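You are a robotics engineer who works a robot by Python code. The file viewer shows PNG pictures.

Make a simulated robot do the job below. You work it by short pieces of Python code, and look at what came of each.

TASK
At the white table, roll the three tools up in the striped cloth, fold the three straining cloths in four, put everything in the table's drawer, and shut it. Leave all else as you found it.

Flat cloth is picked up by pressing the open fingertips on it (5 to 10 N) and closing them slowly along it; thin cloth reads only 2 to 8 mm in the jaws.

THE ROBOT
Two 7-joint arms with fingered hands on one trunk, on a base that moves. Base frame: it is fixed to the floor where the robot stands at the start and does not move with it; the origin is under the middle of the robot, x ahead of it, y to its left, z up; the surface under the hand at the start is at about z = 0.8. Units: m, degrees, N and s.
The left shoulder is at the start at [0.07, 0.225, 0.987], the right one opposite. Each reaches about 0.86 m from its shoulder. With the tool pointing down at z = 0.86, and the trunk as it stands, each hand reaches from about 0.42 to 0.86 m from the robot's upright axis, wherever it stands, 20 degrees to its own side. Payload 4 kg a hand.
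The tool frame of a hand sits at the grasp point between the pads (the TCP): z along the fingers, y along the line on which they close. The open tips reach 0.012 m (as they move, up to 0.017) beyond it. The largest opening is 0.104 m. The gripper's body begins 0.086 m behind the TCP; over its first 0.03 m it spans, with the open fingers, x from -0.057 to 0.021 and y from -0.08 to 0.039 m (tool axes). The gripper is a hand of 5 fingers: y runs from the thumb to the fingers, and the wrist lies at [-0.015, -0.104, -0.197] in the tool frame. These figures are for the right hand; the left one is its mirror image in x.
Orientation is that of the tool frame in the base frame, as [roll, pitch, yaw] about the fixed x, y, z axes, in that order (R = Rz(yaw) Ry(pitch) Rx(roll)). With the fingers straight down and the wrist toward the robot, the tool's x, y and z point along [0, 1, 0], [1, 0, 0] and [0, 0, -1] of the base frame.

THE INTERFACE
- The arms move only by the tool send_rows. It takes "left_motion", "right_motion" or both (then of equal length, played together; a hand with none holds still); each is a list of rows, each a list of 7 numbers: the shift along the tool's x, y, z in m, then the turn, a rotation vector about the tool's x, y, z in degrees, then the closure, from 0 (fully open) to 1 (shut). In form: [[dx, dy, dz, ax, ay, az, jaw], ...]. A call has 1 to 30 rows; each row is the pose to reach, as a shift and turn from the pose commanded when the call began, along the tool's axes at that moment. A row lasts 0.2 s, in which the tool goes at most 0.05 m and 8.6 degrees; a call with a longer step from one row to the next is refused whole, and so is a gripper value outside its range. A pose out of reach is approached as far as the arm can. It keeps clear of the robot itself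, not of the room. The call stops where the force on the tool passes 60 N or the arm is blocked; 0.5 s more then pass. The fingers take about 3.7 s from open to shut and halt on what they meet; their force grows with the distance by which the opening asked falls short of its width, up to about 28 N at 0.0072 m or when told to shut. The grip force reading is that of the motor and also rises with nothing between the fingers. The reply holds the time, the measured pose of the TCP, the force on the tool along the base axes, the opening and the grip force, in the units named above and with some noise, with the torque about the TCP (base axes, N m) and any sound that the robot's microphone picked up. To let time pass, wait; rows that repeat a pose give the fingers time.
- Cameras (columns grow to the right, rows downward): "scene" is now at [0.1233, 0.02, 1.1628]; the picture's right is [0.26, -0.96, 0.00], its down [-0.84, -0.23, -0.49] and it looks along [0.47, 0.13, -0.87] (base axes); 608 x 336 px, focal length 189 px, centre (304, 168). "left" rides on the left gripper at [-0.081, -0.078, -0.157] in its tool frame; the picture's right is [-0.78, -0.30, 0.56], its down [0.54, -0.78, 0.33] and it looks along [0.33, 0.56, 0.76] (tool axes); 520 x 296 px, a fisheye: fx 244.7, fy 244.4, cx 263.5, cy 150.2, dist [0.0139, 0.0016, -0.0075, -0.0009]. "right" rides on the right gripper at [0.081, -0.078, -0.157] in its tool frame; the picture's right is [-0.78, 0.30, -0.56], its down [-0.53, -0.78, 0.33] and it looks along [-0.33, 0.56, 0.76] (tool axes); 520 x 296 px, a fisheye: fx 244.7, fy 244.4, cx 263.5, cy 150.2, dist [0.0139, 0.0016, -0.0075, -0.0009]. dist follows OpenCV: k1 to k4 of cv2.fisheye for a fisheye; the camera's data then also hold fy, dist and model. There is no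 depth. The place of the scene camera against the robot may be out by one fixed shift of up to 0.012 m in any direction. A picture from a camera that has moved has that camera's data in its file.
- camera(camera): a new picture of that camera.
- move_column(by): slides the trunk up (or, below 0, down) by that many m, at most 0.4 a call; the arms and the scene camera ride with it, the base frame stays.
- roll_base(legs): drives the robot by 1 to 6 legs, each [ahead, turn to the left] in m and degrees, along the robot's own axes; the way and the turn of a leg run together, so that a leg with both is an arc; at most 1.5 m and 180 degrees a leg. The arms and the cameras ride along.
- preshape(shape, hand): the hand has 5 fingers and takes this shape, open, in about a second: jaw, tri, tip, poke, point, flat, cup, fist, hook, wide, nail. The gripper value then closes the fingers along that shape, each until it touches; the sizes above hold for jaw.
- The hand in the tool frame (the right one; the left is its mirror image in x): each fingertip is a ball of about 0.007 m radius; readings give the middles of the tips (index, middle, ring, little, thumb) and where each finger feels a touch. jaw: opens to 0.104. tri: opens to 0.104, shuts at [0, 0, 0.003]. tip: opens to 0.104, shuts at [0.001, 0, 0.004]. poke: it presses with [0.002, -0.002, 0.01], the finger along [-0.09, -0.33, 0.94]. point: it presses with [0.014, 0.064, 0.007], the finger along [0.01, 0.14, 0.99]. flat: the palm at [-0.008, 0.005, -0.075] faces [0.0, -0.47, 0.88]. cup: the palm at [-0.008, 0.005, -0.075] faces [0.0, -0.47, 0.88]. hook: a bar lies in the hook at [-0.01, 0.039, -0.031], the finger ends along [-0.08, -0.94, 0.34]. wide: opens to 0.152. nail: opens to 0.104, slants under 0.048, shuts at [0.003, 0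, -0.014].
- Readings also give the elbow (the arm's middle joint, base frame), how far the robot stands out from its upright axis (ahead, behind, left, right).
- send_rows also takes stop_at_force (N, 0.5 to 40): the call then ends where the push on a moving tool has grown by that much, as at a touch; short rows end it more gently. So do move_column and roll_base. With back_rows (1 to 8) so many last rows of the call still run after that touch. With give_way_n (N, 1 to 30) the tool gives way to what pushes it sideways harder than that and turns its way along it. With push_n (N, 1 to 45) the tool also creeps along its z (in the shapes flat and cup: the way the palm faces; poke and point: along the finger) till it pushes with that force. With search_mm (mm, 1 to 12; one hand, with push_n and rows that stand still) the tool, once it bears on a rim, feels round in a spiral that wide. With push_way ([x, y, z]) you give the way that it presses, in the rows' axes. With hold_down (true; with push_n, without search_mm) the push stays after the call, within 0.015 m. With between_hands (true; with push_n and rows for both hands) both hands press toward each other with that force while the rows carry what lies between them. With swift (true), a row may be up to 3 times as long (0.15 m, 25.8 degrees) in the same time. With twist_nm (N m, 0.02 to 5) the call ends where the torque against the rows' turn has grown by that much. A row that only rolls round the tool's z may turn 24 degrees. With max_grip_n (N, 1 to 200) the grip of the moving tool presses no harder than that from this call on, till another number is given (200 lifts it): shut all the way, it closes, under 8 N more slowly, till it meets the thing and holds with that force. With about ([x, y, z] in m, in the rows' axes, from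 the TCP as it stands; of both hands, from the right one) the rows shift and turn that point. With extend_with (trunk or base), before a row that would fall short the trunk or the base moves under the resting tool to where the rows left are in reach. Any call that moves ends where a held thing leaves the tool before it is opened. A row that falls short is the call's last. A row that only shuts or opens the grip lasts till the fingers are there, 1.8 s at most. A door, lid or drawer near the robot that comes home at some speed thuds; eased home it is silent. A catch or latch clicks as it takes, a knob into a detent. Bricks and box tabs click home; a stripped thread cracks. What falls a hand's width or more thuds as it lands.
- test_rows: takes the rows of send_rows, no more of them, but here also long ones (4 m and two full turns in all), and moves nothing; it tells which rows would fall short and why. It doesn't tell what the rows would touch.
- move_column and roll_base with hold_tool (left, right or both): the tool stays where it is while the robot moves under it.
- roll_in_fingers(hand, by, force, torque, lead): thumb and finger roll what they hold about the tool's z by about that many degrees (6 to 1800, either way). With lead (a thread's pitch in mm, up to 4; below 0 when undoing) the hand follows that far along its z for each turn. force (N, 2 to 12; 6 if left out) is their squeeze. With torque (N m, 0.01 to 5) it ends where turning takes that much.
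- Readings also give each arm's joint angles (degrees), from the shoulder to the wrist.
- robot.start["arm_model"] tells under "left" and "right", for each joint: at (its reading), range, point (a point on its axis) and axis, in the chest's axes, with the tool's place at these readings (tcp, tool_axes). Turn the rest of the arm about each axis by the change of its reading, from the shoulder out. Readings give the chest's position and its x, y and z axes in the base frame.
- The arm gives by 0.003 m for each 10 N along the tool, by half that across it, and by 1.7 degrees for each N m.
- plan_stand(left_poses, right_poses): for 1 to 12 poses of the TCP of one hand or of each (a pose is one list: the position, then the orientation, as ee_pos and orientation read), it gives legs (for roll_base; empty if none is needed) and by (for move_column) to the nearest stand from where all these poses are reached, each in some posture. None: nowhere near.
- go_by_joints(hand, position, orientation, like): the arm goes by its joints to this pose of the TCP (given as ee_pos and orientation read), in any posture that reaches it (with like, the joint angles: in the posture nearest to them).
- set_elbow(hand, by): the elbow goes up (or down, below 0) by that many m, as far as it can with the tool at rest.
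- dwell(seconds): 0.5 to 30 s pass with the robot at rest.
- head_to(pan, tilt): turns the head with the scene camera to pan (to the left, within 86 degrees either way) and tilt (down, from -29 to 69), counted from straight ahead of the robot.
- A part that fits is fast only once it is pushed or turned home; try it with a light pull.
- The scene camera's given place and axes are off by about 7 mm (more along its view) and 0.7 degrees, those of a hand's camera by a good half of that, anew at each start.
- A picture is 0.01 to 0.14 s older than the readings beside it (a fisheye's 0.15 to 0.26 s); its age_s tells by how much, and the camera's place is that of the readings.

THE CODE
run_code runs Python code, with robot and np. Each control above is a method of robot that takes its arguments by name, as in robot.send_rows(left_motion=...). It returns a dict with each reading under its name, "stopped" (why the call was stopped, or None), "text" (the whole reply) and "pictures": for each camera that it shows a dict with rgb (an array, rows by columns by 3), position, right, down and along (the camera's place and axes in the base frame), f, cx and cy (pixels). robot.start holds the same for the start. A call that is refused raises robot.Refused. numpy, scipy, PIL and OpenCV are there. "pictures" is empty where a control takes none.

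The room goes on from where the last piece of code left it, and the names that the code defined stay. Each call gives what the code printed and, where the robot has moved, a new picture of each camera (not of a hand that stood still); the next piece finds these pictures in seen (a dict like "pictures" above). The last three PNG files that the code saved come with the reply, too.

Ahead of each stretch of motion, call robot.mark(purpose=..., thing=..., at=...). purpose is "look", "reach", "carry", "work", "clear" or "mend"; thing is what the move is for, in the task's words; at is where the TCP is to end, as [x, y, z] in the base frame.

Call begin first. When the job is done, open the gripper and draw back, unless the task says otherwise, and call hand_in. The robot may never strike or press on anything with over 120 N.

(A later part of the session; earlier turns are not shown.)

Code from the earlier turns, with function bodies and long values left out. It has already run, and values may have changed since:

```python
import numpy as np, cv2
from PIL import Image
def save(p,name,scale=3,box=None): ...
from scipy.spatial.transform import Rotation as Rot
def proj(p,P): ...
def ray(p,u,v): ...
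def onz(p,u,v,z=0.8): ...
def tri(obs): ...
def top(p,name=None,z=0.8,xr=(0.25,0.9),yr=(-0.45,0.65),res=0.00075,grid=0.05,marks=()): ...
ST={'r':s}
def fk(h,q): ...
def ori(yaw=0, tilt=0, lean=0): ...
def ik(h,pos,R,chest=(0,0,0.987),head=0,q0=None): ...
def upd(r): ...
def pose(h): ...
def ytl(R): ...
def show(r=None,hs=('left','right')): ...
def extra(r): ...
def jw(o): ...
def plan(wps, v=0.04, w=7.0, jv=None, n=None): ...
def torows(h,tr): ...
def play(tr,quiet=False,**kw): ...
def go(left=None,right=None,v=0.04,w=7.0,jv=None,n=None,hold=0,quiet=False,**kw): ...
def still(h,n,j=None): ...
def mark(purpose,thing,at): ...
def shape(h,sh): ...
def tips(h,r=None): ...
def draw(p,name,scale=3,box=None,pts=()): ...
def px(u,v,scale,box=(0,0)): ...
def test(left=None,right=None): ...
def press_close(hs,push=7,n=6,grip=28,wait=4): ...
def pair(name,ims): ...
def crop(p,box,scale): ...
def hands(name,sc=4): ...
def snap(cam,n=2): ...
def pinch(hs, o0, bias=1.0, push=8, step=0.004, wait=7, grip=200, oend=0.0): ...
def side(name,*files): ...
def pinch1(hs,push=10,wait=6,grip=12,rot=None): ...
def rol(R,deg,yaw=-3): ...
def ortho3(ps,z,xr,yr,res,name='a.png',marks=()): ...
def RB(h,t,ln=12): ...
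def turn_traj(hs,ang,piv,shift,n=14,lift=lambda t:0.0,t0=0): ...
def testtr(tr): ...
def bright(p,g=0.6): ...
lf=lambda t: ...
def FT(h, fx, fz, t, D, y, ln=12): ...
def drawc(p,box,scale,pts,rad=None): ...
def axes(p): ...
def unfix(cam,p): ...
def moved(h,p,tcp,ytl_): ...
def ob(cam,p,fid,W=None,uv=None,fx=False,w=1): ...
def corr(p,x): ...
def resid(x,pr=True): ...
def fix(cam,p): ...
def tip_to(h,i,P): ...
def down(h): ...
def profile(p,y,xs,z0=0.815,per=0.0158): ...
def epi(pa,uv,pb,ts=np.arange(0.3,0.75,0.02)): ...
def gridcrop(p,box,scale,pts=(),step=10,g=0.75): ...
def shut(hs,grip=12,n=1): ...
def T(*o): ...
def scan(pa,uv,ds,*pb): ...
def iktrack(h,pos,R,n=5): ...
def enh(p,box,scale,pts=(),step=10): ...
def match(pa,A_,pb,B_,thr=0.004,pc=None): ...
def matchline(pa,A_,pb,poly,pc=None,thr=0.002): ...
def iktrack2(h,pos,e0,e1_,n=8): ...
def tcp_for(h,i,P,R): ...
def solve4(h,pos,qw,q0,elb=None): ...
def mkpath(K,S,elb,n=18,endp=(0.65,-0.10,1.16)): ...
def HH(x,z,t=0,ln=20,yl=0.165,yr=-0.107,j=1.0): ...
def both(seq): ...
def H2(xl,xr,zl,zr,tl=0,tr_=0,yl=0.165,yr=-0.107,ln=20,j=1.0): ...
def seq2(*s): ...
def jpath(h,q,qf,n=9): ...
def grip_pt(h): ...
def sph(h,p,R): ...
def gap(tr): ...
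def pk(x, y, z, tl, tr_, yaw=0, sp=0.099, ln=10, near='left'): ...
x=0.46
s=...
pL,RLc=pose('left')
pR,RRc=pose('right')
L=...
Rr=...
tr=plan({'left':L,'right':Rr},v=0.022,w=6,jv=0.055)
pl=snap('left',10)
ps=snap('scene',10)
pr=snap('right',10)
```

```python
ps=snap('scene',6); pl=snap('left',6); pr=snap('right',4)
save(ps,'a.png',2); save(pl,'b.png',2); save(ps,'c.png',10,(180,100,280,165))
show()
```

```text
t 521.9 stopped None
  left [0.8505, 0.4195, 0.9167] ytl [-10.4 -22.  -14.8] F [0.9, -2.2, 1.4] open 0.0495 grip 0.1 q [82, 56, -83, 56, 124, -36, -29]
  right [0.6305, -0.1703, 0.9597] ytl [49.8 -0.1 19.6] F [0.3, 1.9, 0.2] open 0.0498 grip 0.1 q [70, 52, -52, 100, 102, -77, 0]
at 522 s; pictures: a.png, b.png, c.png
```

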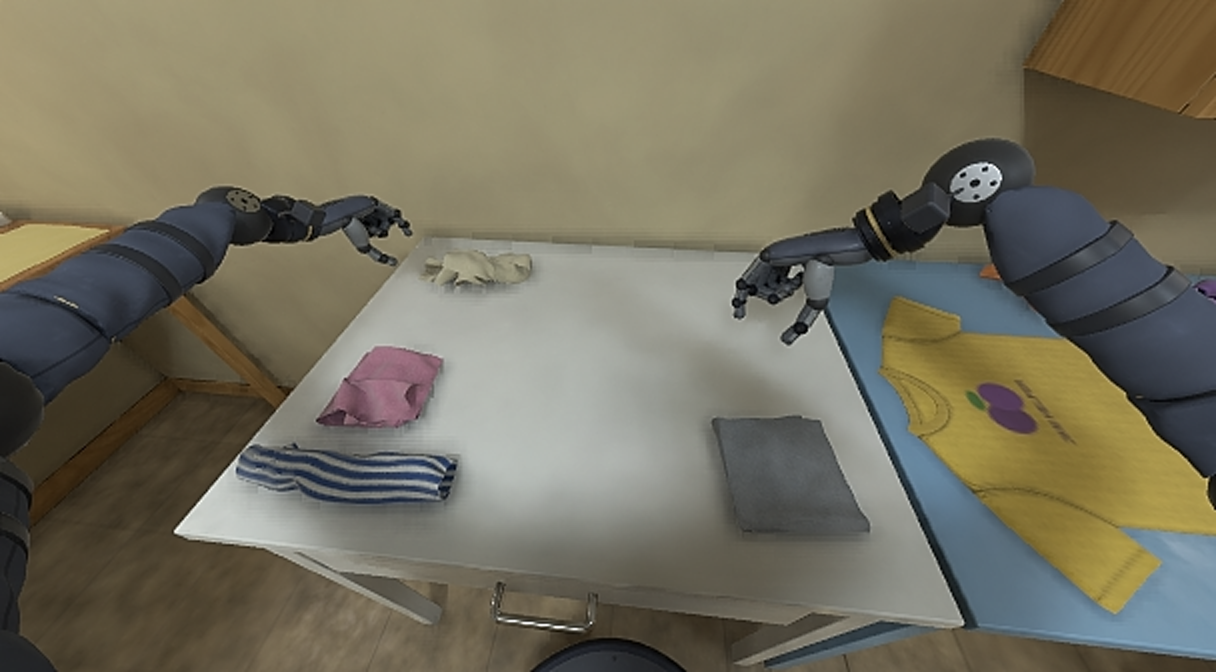

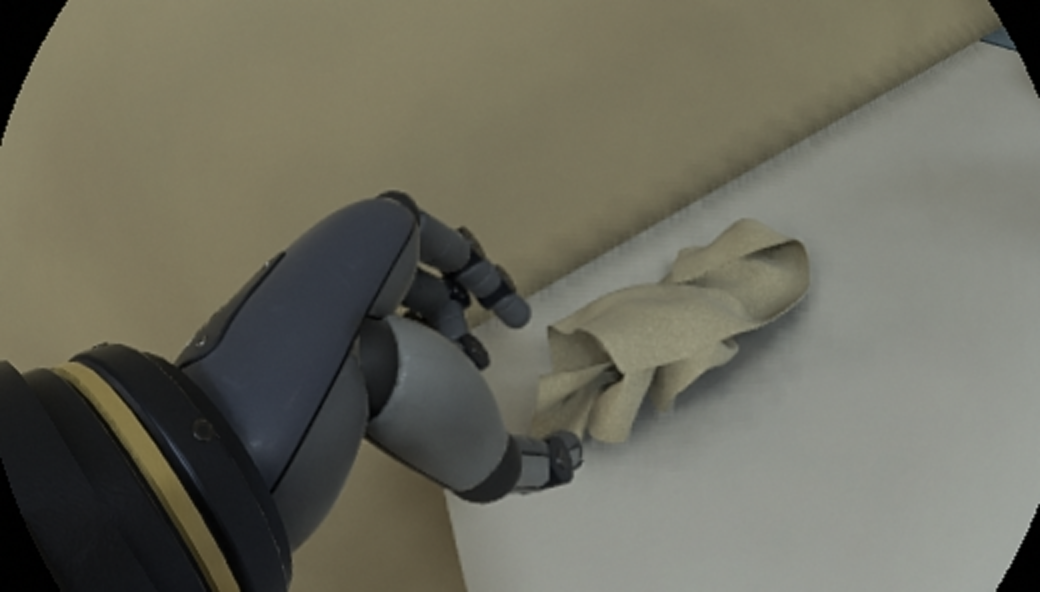

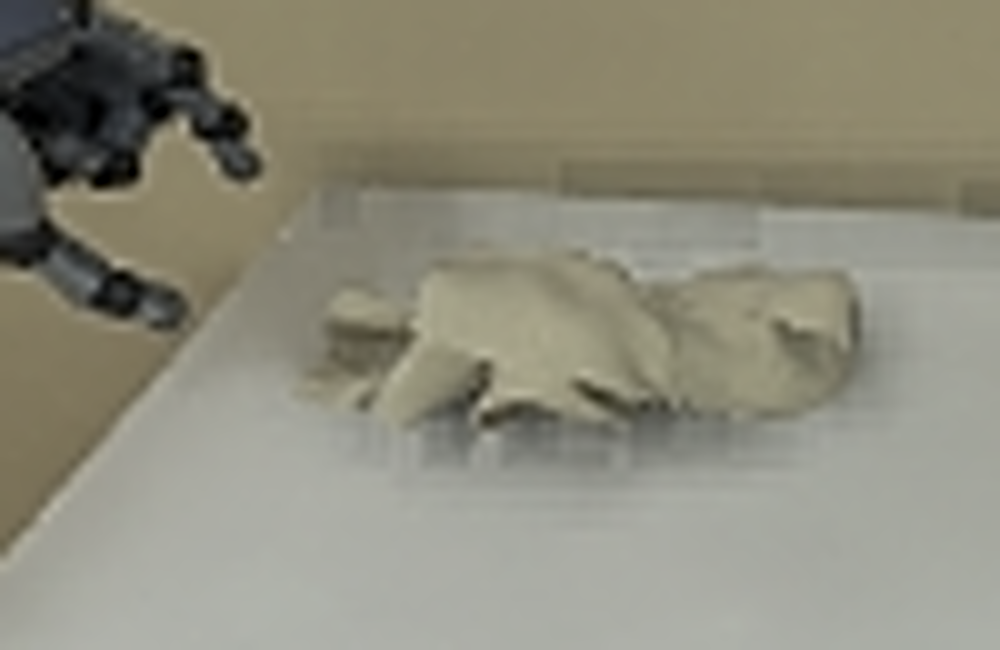

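```python
pl=snap('left',10); ps=snap('scene',10)
Image.fromarray(enh(pl,(255,100,415,235),8)).save('a.png')
Image.fromarray(enh(ps,(200,115,275,155),16,step=5)).save('b.png')
G=np.array([0.9,0.4,0.83])
T((pl,311,186),(ps,221,133)); T((pl,274,163),(ps,222,126.5)); T((pl,335,140),(ps,246,128)); T((pl,304,220),(ps,219.5,142))
print(pl['position'],ps['position'])
```

```text
[0.897 0.381 0.842] [0.001 0.001] dist 0.023
[0.967 0.403 0.837] [0.006 0.006] dist 0.067
[0.976 0.304 0.816] [0.002 0.002] dist 0.123
[0.902 0.407 0.79 ] [0.002 0.002] dist 0.041
[0.704 0.412 1.048] [0.267 0.004 1.288]
at 522 s; pictures: a.png, b.png
```

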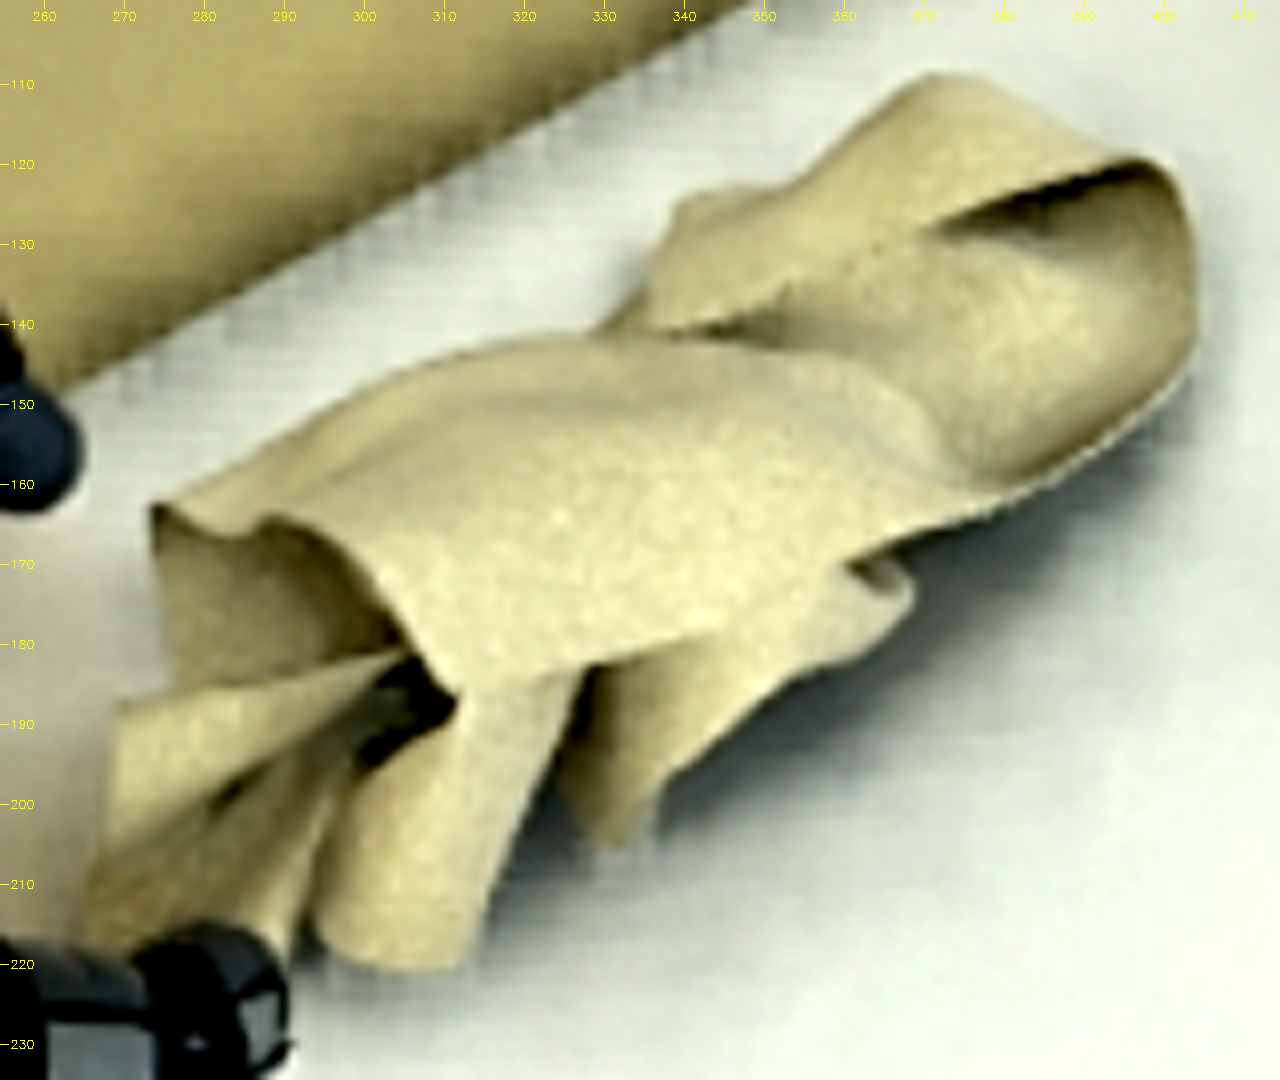

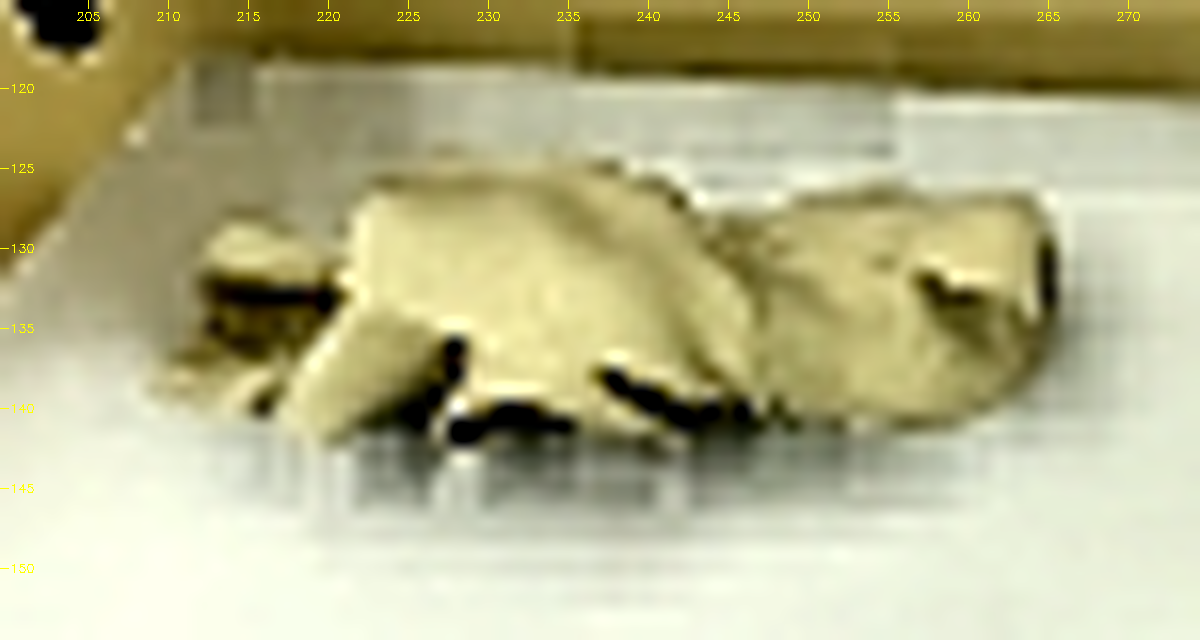

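```python
ortho3([pl,ps],0.83,(0.85,1.02),(0.2,0.48),0.0004,'a.png')
for az in (-15,-25,-35,-45):
    for tl in (-40,-50):
        R=ori(az,tl,0); print(az,tl,iktrack('left',(0.912,0.375,0.842),R))
print(ST['r']['text'])
```

```text
-15 -40 (array([ 59.,  45., -60.,  53., 128., -13., -61.]), np.float64(0.0), np.float64(0.0), array([0.41, 0.44, 0.97]))
-15 -50 (array([ 47.,  38., -33.,  52., 135., -17., -88.]), np.float64(0.0), np.float64(0.0), array([0.4 , 0.42, 0.91]))
-25 -40 (array([ 62.,  40., -54.,  39., 140., -31., -82.]), np.float64(0.0), np.float64(0.0), array([0.43, 0.42, 0.97]))
-25 -50 (array([ 55.,  36., -39.,  36., 147., -35., -99.]), np.float64(0.0), np.float64(0.0), array([0.42, 0.41, 0.94]))
-35 -40 (array([ 72.,  28., -56.,   7., 146., -55., -97.]), np.float64(2.6), np.float64(1.0), array([0.48, 0.37, 1.  ]))
-35 -50 (array([  68.,   28.,  -48.,    7.,  153.,  -58., -107.]), np.float64(4.7), np.float64(1.8), array([0.47, 0.37, 0.99]))
-45 -40 (array([ 73.,  29., -60.,   7., 148., -60., -99.]), np.float64(16.0), np.float64(6.3), array([0.48, 0.37, 1.01]))
-45 -50 (array([  69.,   29.,  -57.,    7.,  159.,  -62., -107.]), np.float64(18.5), np.float64(7.4), array([0.47, 0.37, 0.99]))
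t: 521.9
left_ee_pos: [0.8505, 0.4195, 0.9167]
left_orientation: [157.3, 13.7, 73.9]
left_wrist_force: [0.9, -2.2, 1.4]
left_torque: [0.34, 0.05, 0.28]
left_opening: 0.0495
left_grasp_force: 0.1
left_shape: tip
left_fingertips: [[-0.0002, 0.0323, 0.0039], [0.009, -0.0036, -0.0471], [0.0242, -0.0062, -0.0554], [0.0362, -0.0086, -0.0619], [0.0008, -0.0332, 0.0032]]
left_joint angles: [82.5, 56.3, -83.1, 55.6, 124.4, -36.3, -29.4]
left_elbow: [0.388, 0.489, 1.062]
right_ee_pos: [0.6305, -0.1703, 0.9597]
right_orientation: [179.9, -19.6, 139.8]
right_wrist_force: [0.3, 1.9, 0.2]
right_torque: [-0.47, 0.14, 0.27]
right_opening: 0.0498
right_grasp_force: 0.1
right_shape: tip
right_fingertips: [[-0.0011, 0.0316, 0.004], [-0.0082, -0.0039, -0.0482], [-0.0249, -0.0069, -0.0552], [-0.0365, -0.008, -0.0626], [-0.0009, -0.0329, 0.0031]]
right_joint angles: [69.7, 52.5, -52.2, 99.7, 102.0, -77.2, 0.0]
right_elbow: [0.395, -0.477, 1.024]
left joints allow a turn about the tool's z of: [30.0, -10.0]
trunk travel left (down, up): [-0.581, 0.359]
robot x, y, heading: [0.1215, -0.0015, 0.1]
stands out: [0.77, 0.27, 0.57, 0.56]
chest position: [0.1209, 0.0001, 1.0862]
chest axes: [[1.0, 0.001, -0.0004], [-0.001, 1.0, -0.0001], [0.0004, 0.0001, 1.0]]
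head pan, tilt: [3.0, 45.0]
at 522 s; pictures: a.png
```

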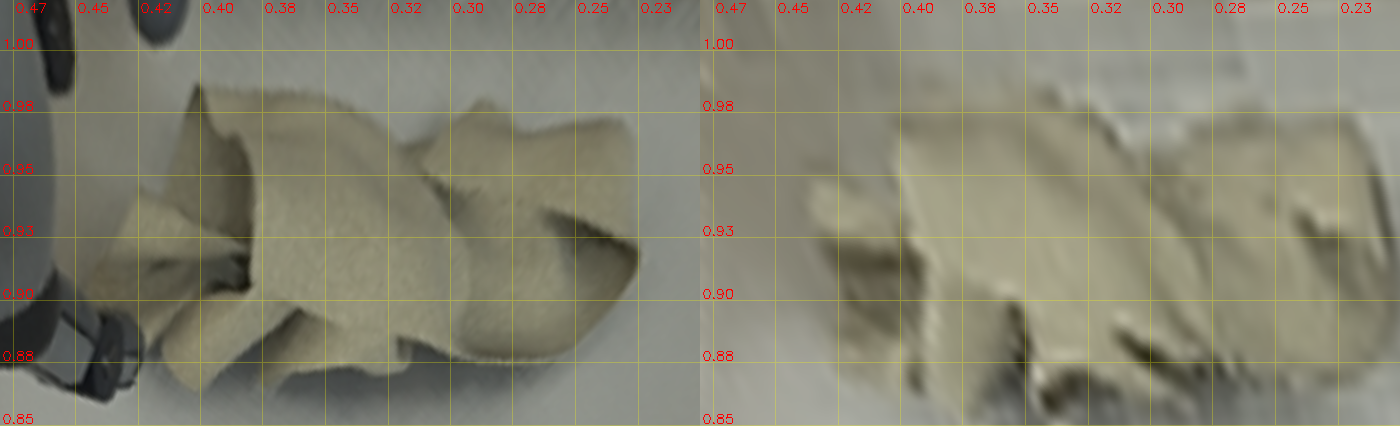

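```python
R=ori(-25,-47,0)
mark('reach','beige straining cloth',(0.912,0.375,0.845))
tr=plan({'left':[((0.862,0.408,0.872),R,jw(0.04))]},0.03,6.0)
testtr(tr)
play(tr)
pl0=pl
pl=snap('left',8); ps=snap('scene',6)
save(pl,'a.png',2); print(pl['position'],proj(pl,(0.897,0.381,0.842)))
print(tips('left').round(3), ST['r']['left_elbow'])
```

```text
every row is in reach
t 523.5 stopped None
  left [0.862, 0.4087, 0.8716] ytl [-24.6 -47.1   0.1] F [2.9, 0.5, 2.8] open 0.0406 grip 0.0 q [48, 50, -40, 57, 142, -29, -83]
   > left joints allow a turn about the tool's z of: [40.0, -40.0]
[0.671 0.411 0.92 ] [303.37  185.321]
[[0.881 0.399 0.889]
 [0.832 0.432 0.901]
 [0.832 0.45  0.903]
 [0.83  0.463 0.907]
 [0.846 0.416 0.849]] [0.365, 0.47, 0.95]
at 523 s; pictures: scene, left, a.png
```

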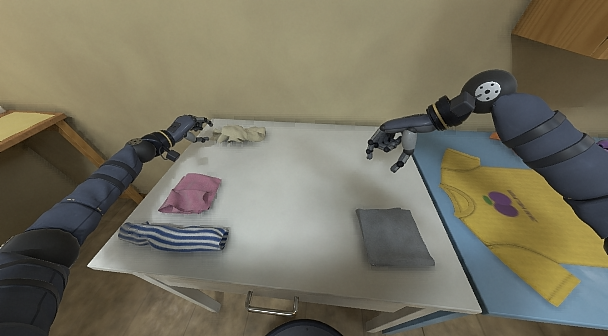

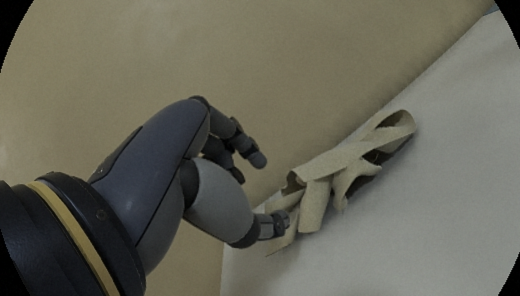

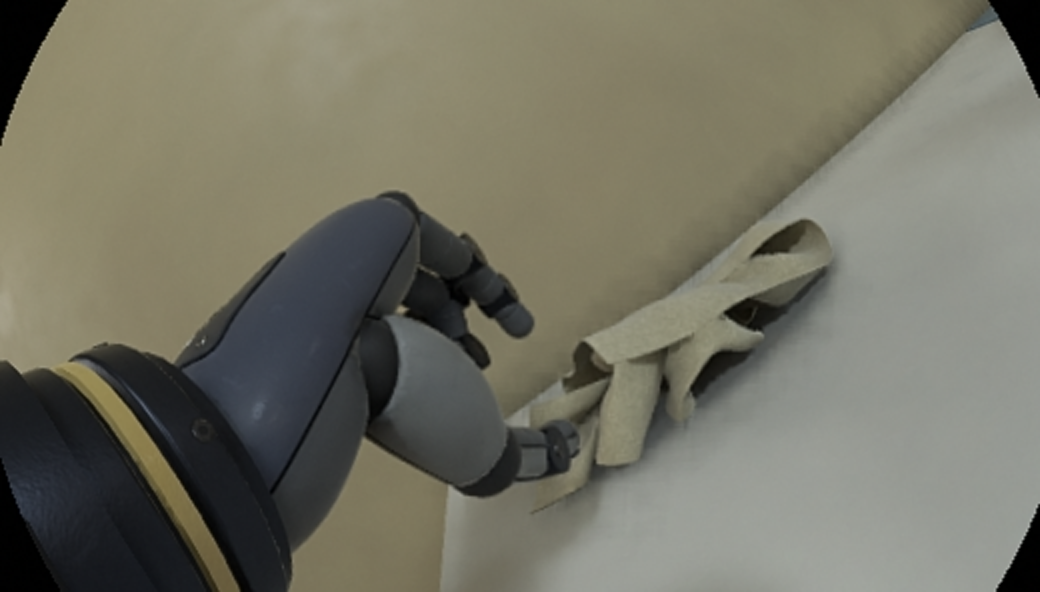

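```python
pl=snap('left',12)
Image.fromarray(enh(pl,(255,130,395,265),9)).save('a.png')
T((pl0,311,186),(pl,305,182.5))
T((pl0,288,164),(pl,292,170))
T((pl0,274,163),(pl,282,189))
T((pl0,312,220),(pl,319,230))
T((pl0,269,187),(pl,266,203))
T((pl0,331,205),(pl,340,210))
```

```text
[0.894 0.38  0.844] [0.002 0.002] dist 0.025
[0.94  0.382 0.851] [0.006 0.006] dist 0.049
[0.992 0.398 0.824] [0.003 0.003] dist 0.092
[0.887 0.398 0.798] [0.002 0.002] dist 0.035
[0.936 0.423 0.839] [0.001 0.001] dist 0.043
[0.89  0.368 0.799] [0.002 0.002] dist 0.046
at 523 s; pictures: a.png
```

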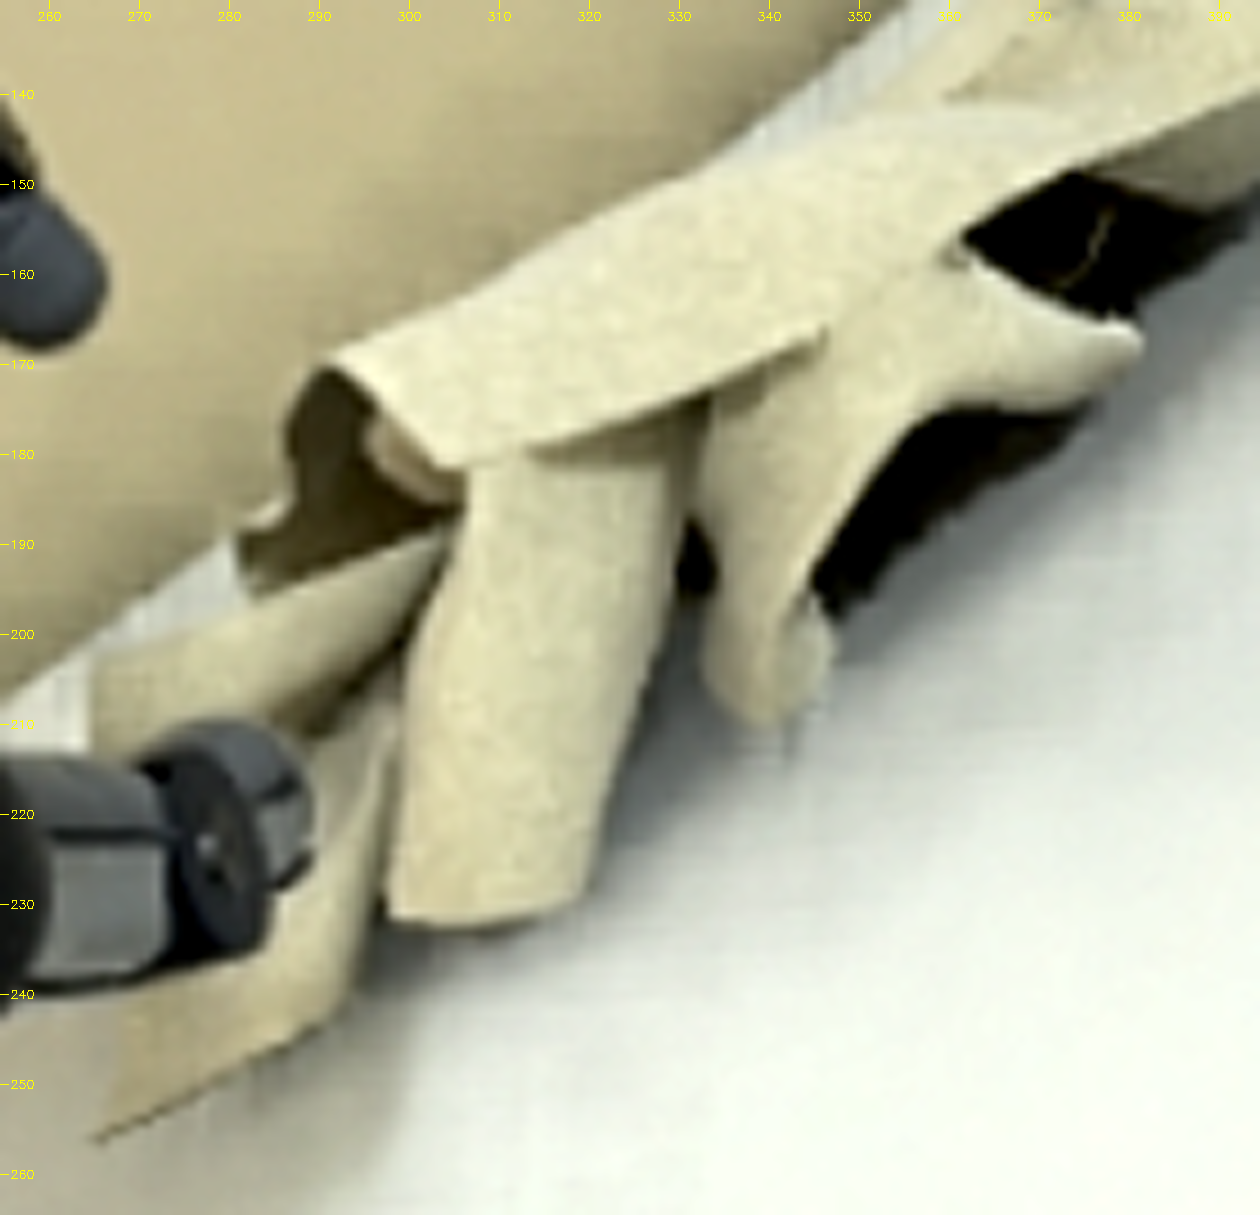

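```python
ps=snap('scene',10)
tp=tips('left'); print(proj(pl,tp[[0,4]]),proj(ps,tp[[0,4]]))
Image.fromarray(enh(ps,(165,110,275,165),11,pts=list(tp[[0,4]]),step=5)).save('a.png')
Image.fromarray(enh(pl,(215,140,350,265),8,pts=list(tp[[0,4]]))).save('b.png')
matchline(pl,[(303,181),(315,179),(330,174),(345,166)],pl0,[(311,186),(330,183),(345,179),(360,170),(380,161)],ps,thr=0.003)
matchline(pl,[(297,174),(291,170),(286,178)],pl0,[(311,186),(303,174),(296,166),(288,164),(281,166),(274,163)],ps,thr=0.004)
print(onz(pl,265,256,0.803),onz(pl,292,242,0.803)); T((pl,265,256),(ps,209,139))
```

```text
[[262.213 160.042]
 [281.913 218.624]] [[211.053 125.459]
 [206.833 139.088]]
(303, 181)
     [313.  185.7] [0.889, 0.38, 0.848] 0.0001 d 0.029 [220.0, 133.0]
(315, 179)
     [323.  184.1] [0.888, 0.369, 0.843] 0.0002 d 0.035 [223.0, 135.0]
(330, 174)
     [335.5 181.5] [0.885, 0.355, 0.838] 0.0002 d 0.048 [226.0, 136.0]
(345, 166)
     [348.2 177.1] [0.882, 0.34, 0.835] 0.0002 d 0.063 [230.0, 137.0]
(297, 174)
     [311. 186.] [0.879, 0.383, 0.86] 0.001 d 0.04 [217.0, 132.0]
(291, 170)
     [311. 186.] [0.872, 0.385, 0.868] 0.0 d 0.05 [215.0, 131.0]
(286, 178)
     [289.7 164.4] [0.945, 0.386, 0.846] 0.0001 d 0.05 [224.0, 126.0]
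[0.903 0.456 0.803] [0.893 0.424 0.803]
[0.922 0.46  0.793] [0.001 0.001] dist 0.073
at 523 s; pictures: a.png, b.png
```

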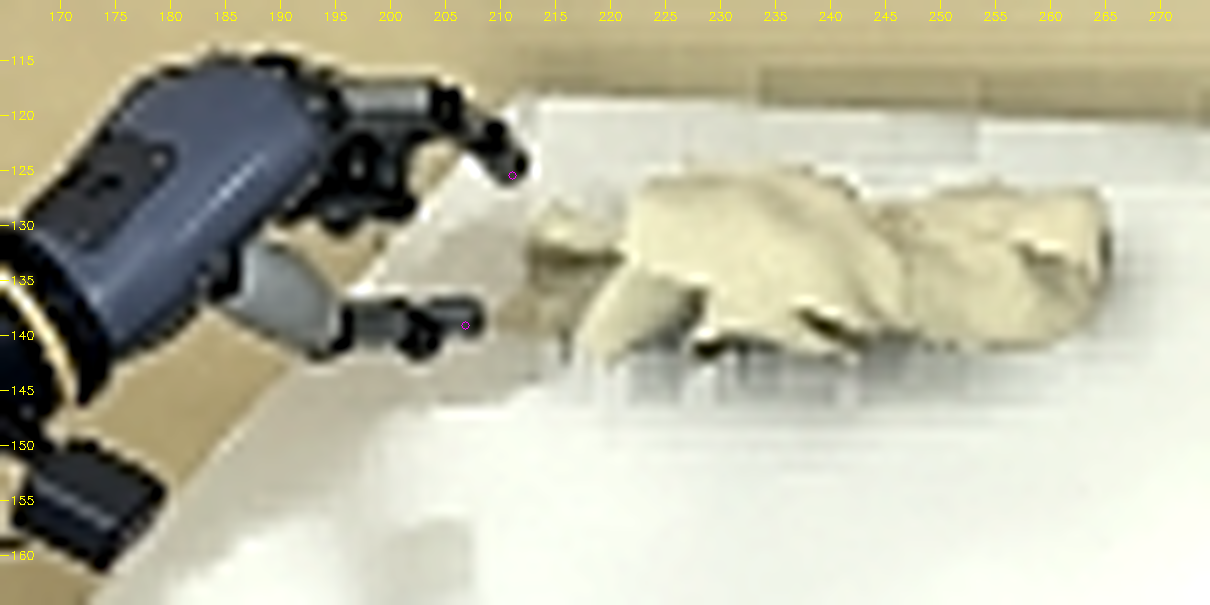

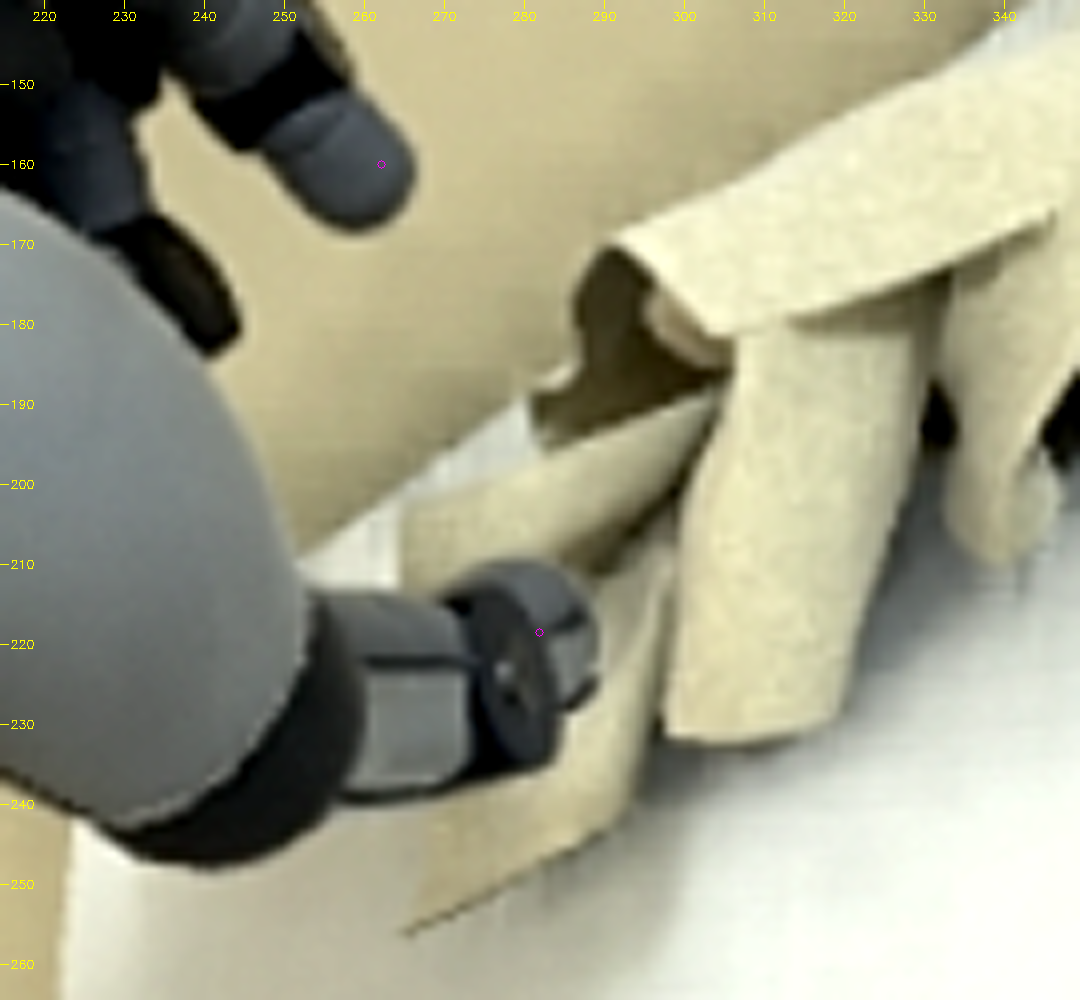

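```python
R2=ori(-25,-47,0)*Rot.from_euler('z',-14,degrees=True); print(ytl(R2),R2.apply([0,1,0]),R2.apply([0,0,1]))
w1=tcp_for('left',4,(0.893,0.399,0.837),R2); w2=tcp_for('left',4,(0.903,0.386,0.8355),R2); w3=tcp_for('left',4,(0.904,0.364,0.8355),R2)
print(w3,iktrack('left',w3,R2))
mark('reach','beige straining cloth',w3)
tr=plan({'left':[(w1,R2,None),(w2,R2,None),(w3,R2,None)]},0.012,4.0)
testtr(tr)
play(tr)
pl1=pl
pl=snap('left',10); ps=snap('scene',6)
tp=tips('left'); print(tp.round(3))
Image.fromarray(enh(pl,(215,120,375,265),7,pts=list(tp[[0,4]]))).save('b.png')
Image.fromarray(enh(ps,(165,110,275,165),11,pts=list(tp[[0,4]]),step=5)).save('a.png')
```

```text
[ -4.918 -45.205 -14.544] [ 0.702 -0.06   0.71 ] [ 0.663 -0.309 -0.682]
[0.922 0.363 0.858] (array([ 55.,  40., -48.,  48., 140., -17., -72.]), np.float64(0.0), np.float64(0.0), array([0.41, 0.43, 0.95]))
  every row is in reach
t 525.8 stopped None
  left [0.9221, 0.3622, 0.8582] ytl [ -5.  -45.  -14.6] F [1.5, 3.4, 2.2] open 0.0406 grip 0.1 q [54, 39, -44, 48, 133, -18, -68]
   > left joints allow a turn about the tool's z of: [30.0, -10.0]
[[0.944 0.359 0.875]
 [0.891 0.386 0.886]
 [0.888 0.403 0.886]
 [0.885 0.416 0.888]
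 [0.904 0.363 0.836]]
at 526 s; pictures: scene, left, b.png, a.png
```

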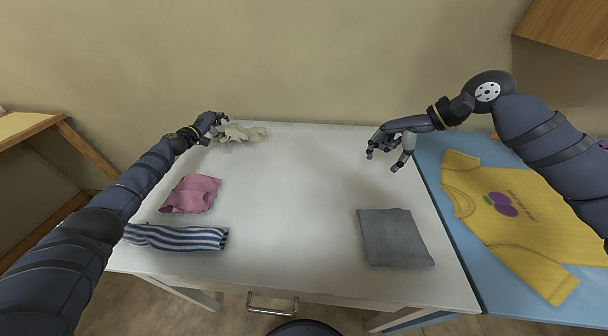

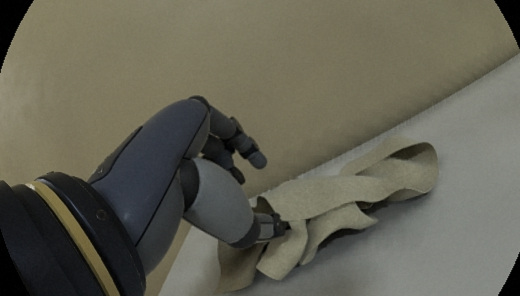

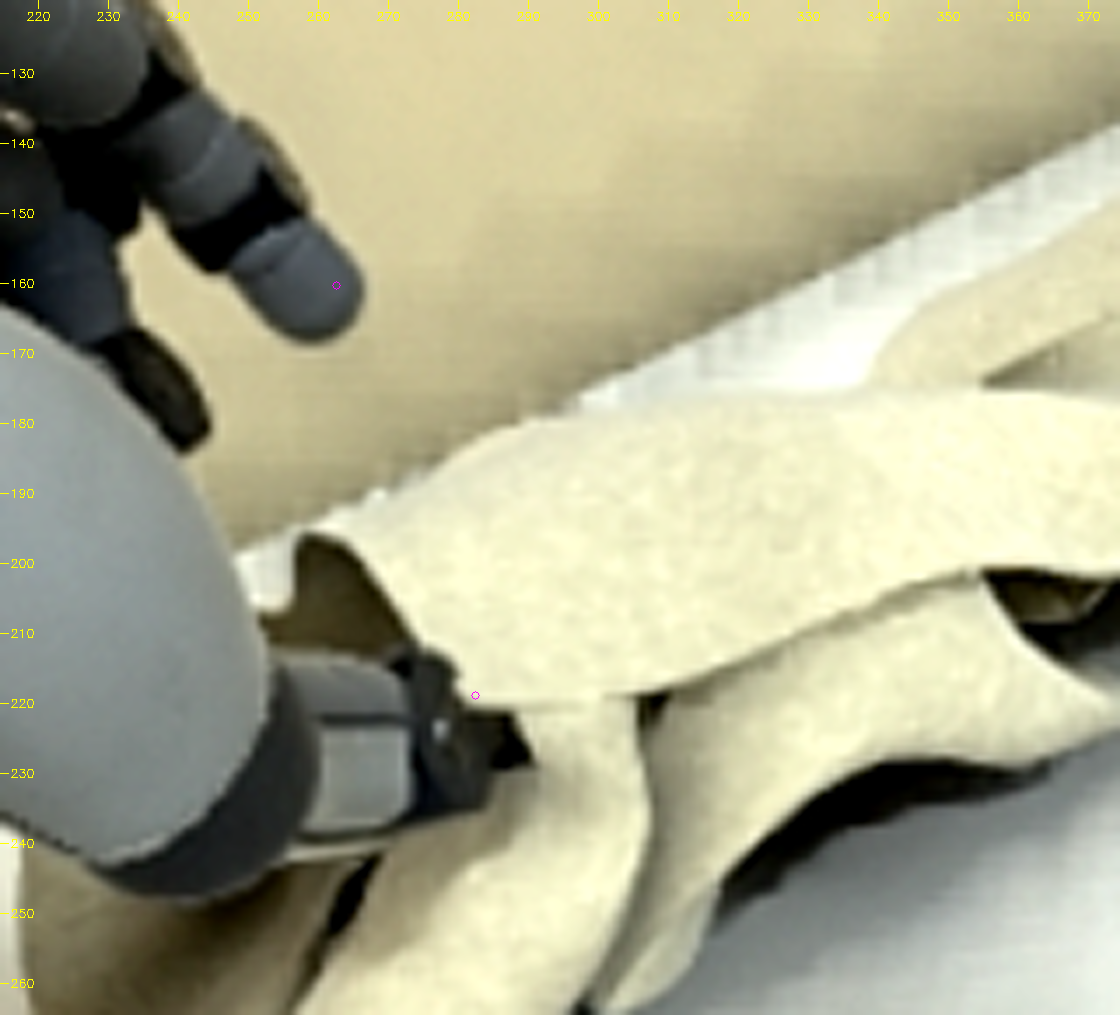

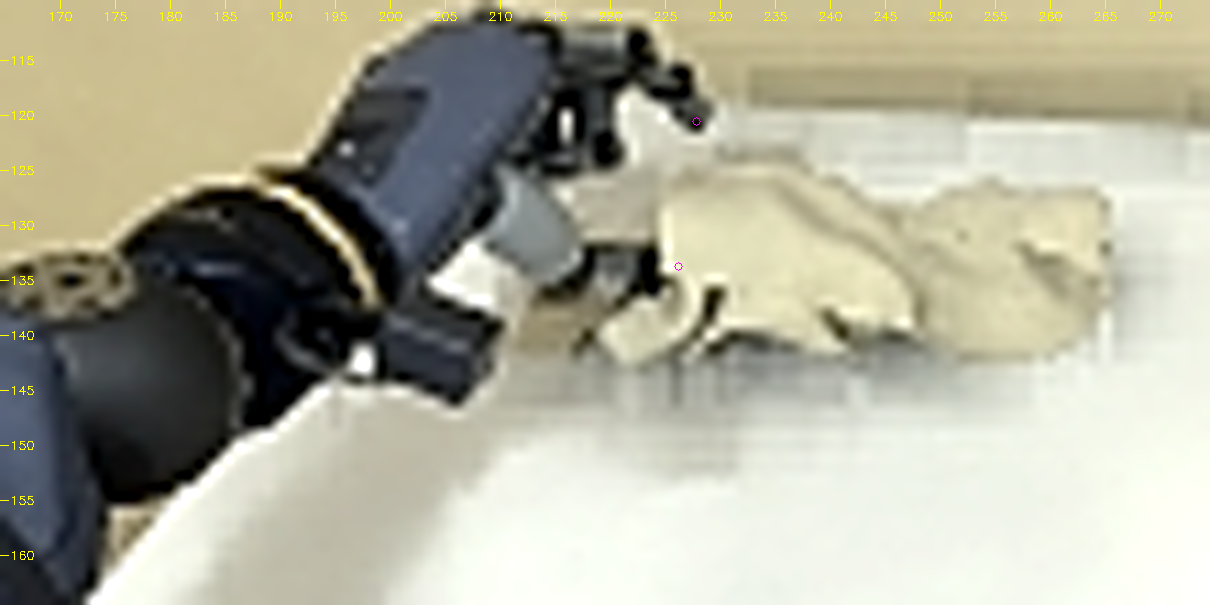

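```python
matchline(pl,[(281,220),(274,212),(269,204),(264,198)],ps,[(224.5,136),(224.5,132),(224.7,128),(226,126)],None,thr=0.004)
for z in (0.84,0.845,0.85): print(z,onz(pl,281,220,z).round(3),onz(pl,274,212,z).round(3),onz(pl,269,204,z).round(3))
print('thumb seen',T((pl,279,219),(ps,226,133)))
print(pl['position'])
Image.fromarray(gridcrop(pl,(245,185,320,250),14,g=1.0)).save('b.png')
Image.fromarray(gridcrop(ps,(205,115,250,148),22,step=5,g=1.0)).save('a.png')
```

```text
(281, 220)
     [224.5 134.3] [0.89, 0.363, 0.843] 0.0 d 0.041 
(274, 212)
     [224.5 132.2] [0.9, 0.366, 0.846] 0.0 d 0.038 
(269, 204)
     [224.6 130.3] [0.908, 0.367, 0.85] 0.0001 d 0.039 
(264, 198)
     [224.7 128.4] [0.919, 0.37, 0.852] 0.0001 d 0.042 
0.84 [0.896 0.364 0.84 ] [0.913 0.368 0.84 ] [0.933 0.37  0.84 ]
0.845 [0.886 0.362 0.845] [0.903 0.366 0.845] [0.921 0.369 0.845]
0.85 [0.877 0.361 0.85 ] [0.892 0.365 0.85 ] [0.909 0.367 0.85 ]
[0.911 0.367 0.834] [0.001 0.001] dist 0.035
thumb seen [0.911 0.367 0.834]
[0.737 0.345 0.923]
at 526 s; pictures: b.png, a.png
```

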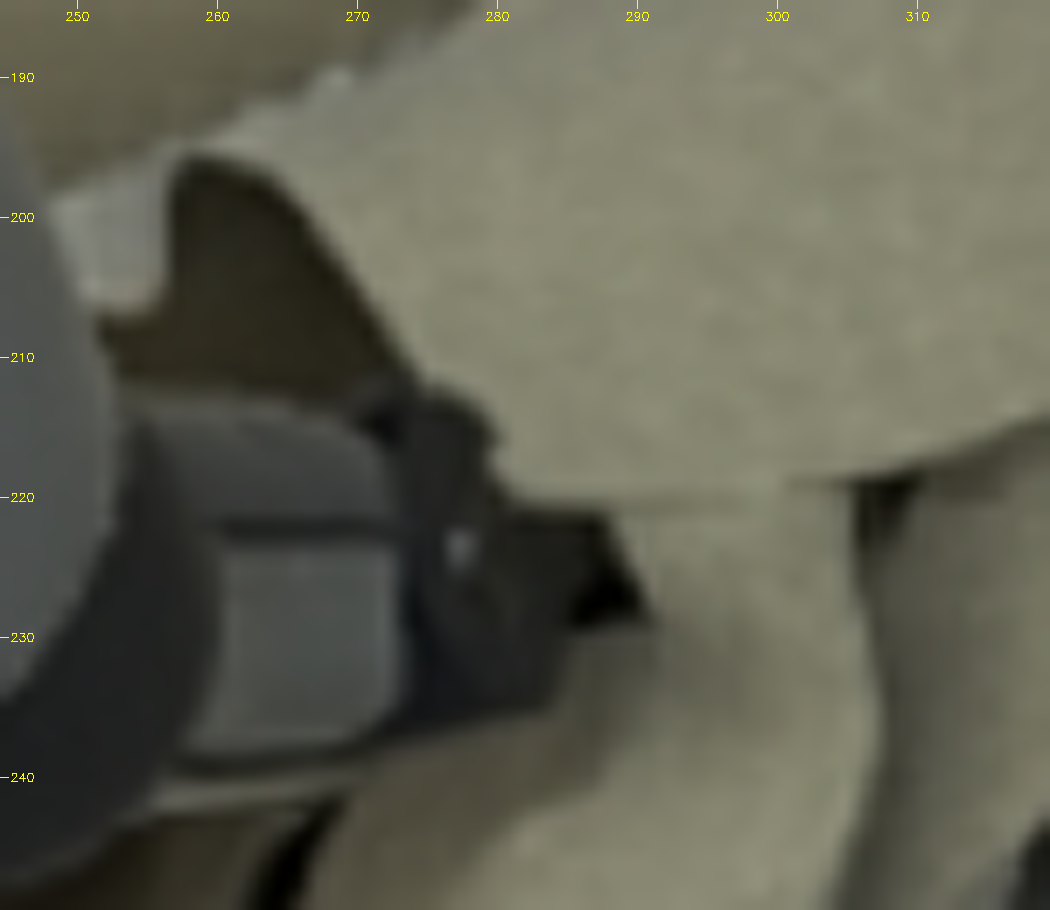

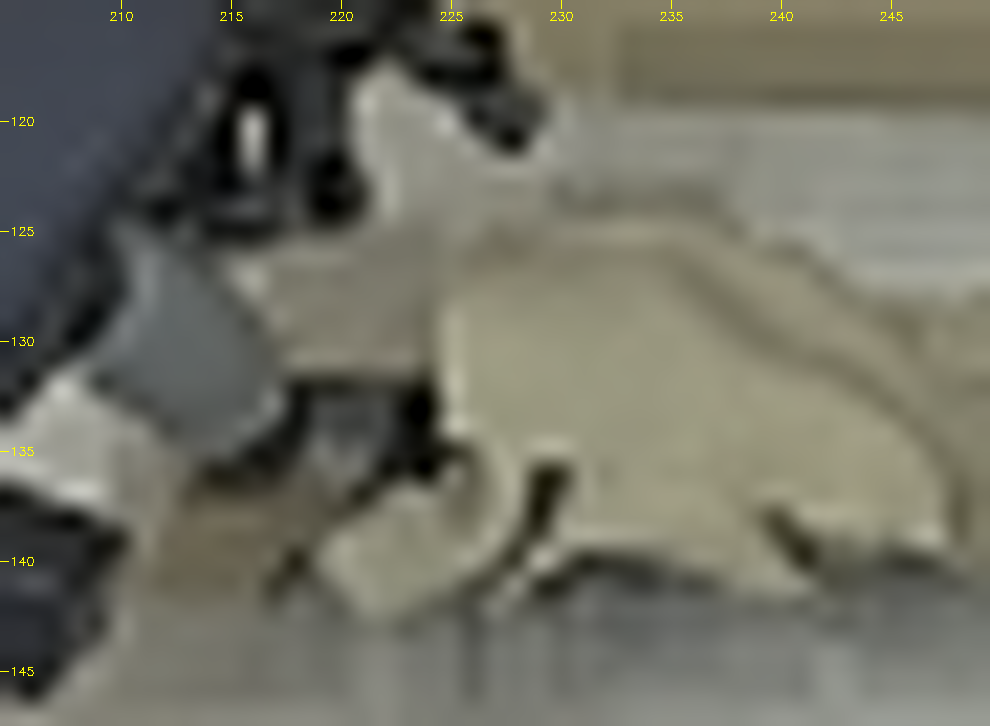

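```python
p,R=pose('left'); p=w3.copy()
mark('reach','beige straining cloth',p+[-0.006,-0.016,-0.003])
go(left=[(p+[-0.008,-0.003,-0.004],R2,None),(p+[-0.006,-0.016,-0.003],R2,None)],v=0.008)
pl=snap('left',10); ps=snap('scene',6)
tp=tips('left'); print(tp.round(3))
Image.fromarray(enh(pl,(235,170,345,265),10,pts=list(tp[[0,4]]))).save('b.png')
Image.fromarray(gridcrop(ps,(205,115,250,148),22,step=5,g=1.0)).save('a.png')
```

```text
t 527.0 stopped None
  left [0.9157, 0.347, 0.8547] ytl [ -5.1 -45.4 -14.6] F [1.3, 1.2, 1.0] open 0.0406 grip 0.0 q [52, 40, -45, 53, 132, -14, -66]
   > left joints allow a turn about the tool's z of: [30.0, -30.0]
[[0.937 0.343 0.872]
 [0.884 0.37  0.883]
 [0.882 0.388 0.882]
 [0.878 0.401 0.884]
 [0.898 0.348 0.833]]
at 527 s; pictures: scene, left, b.png, a.png
```

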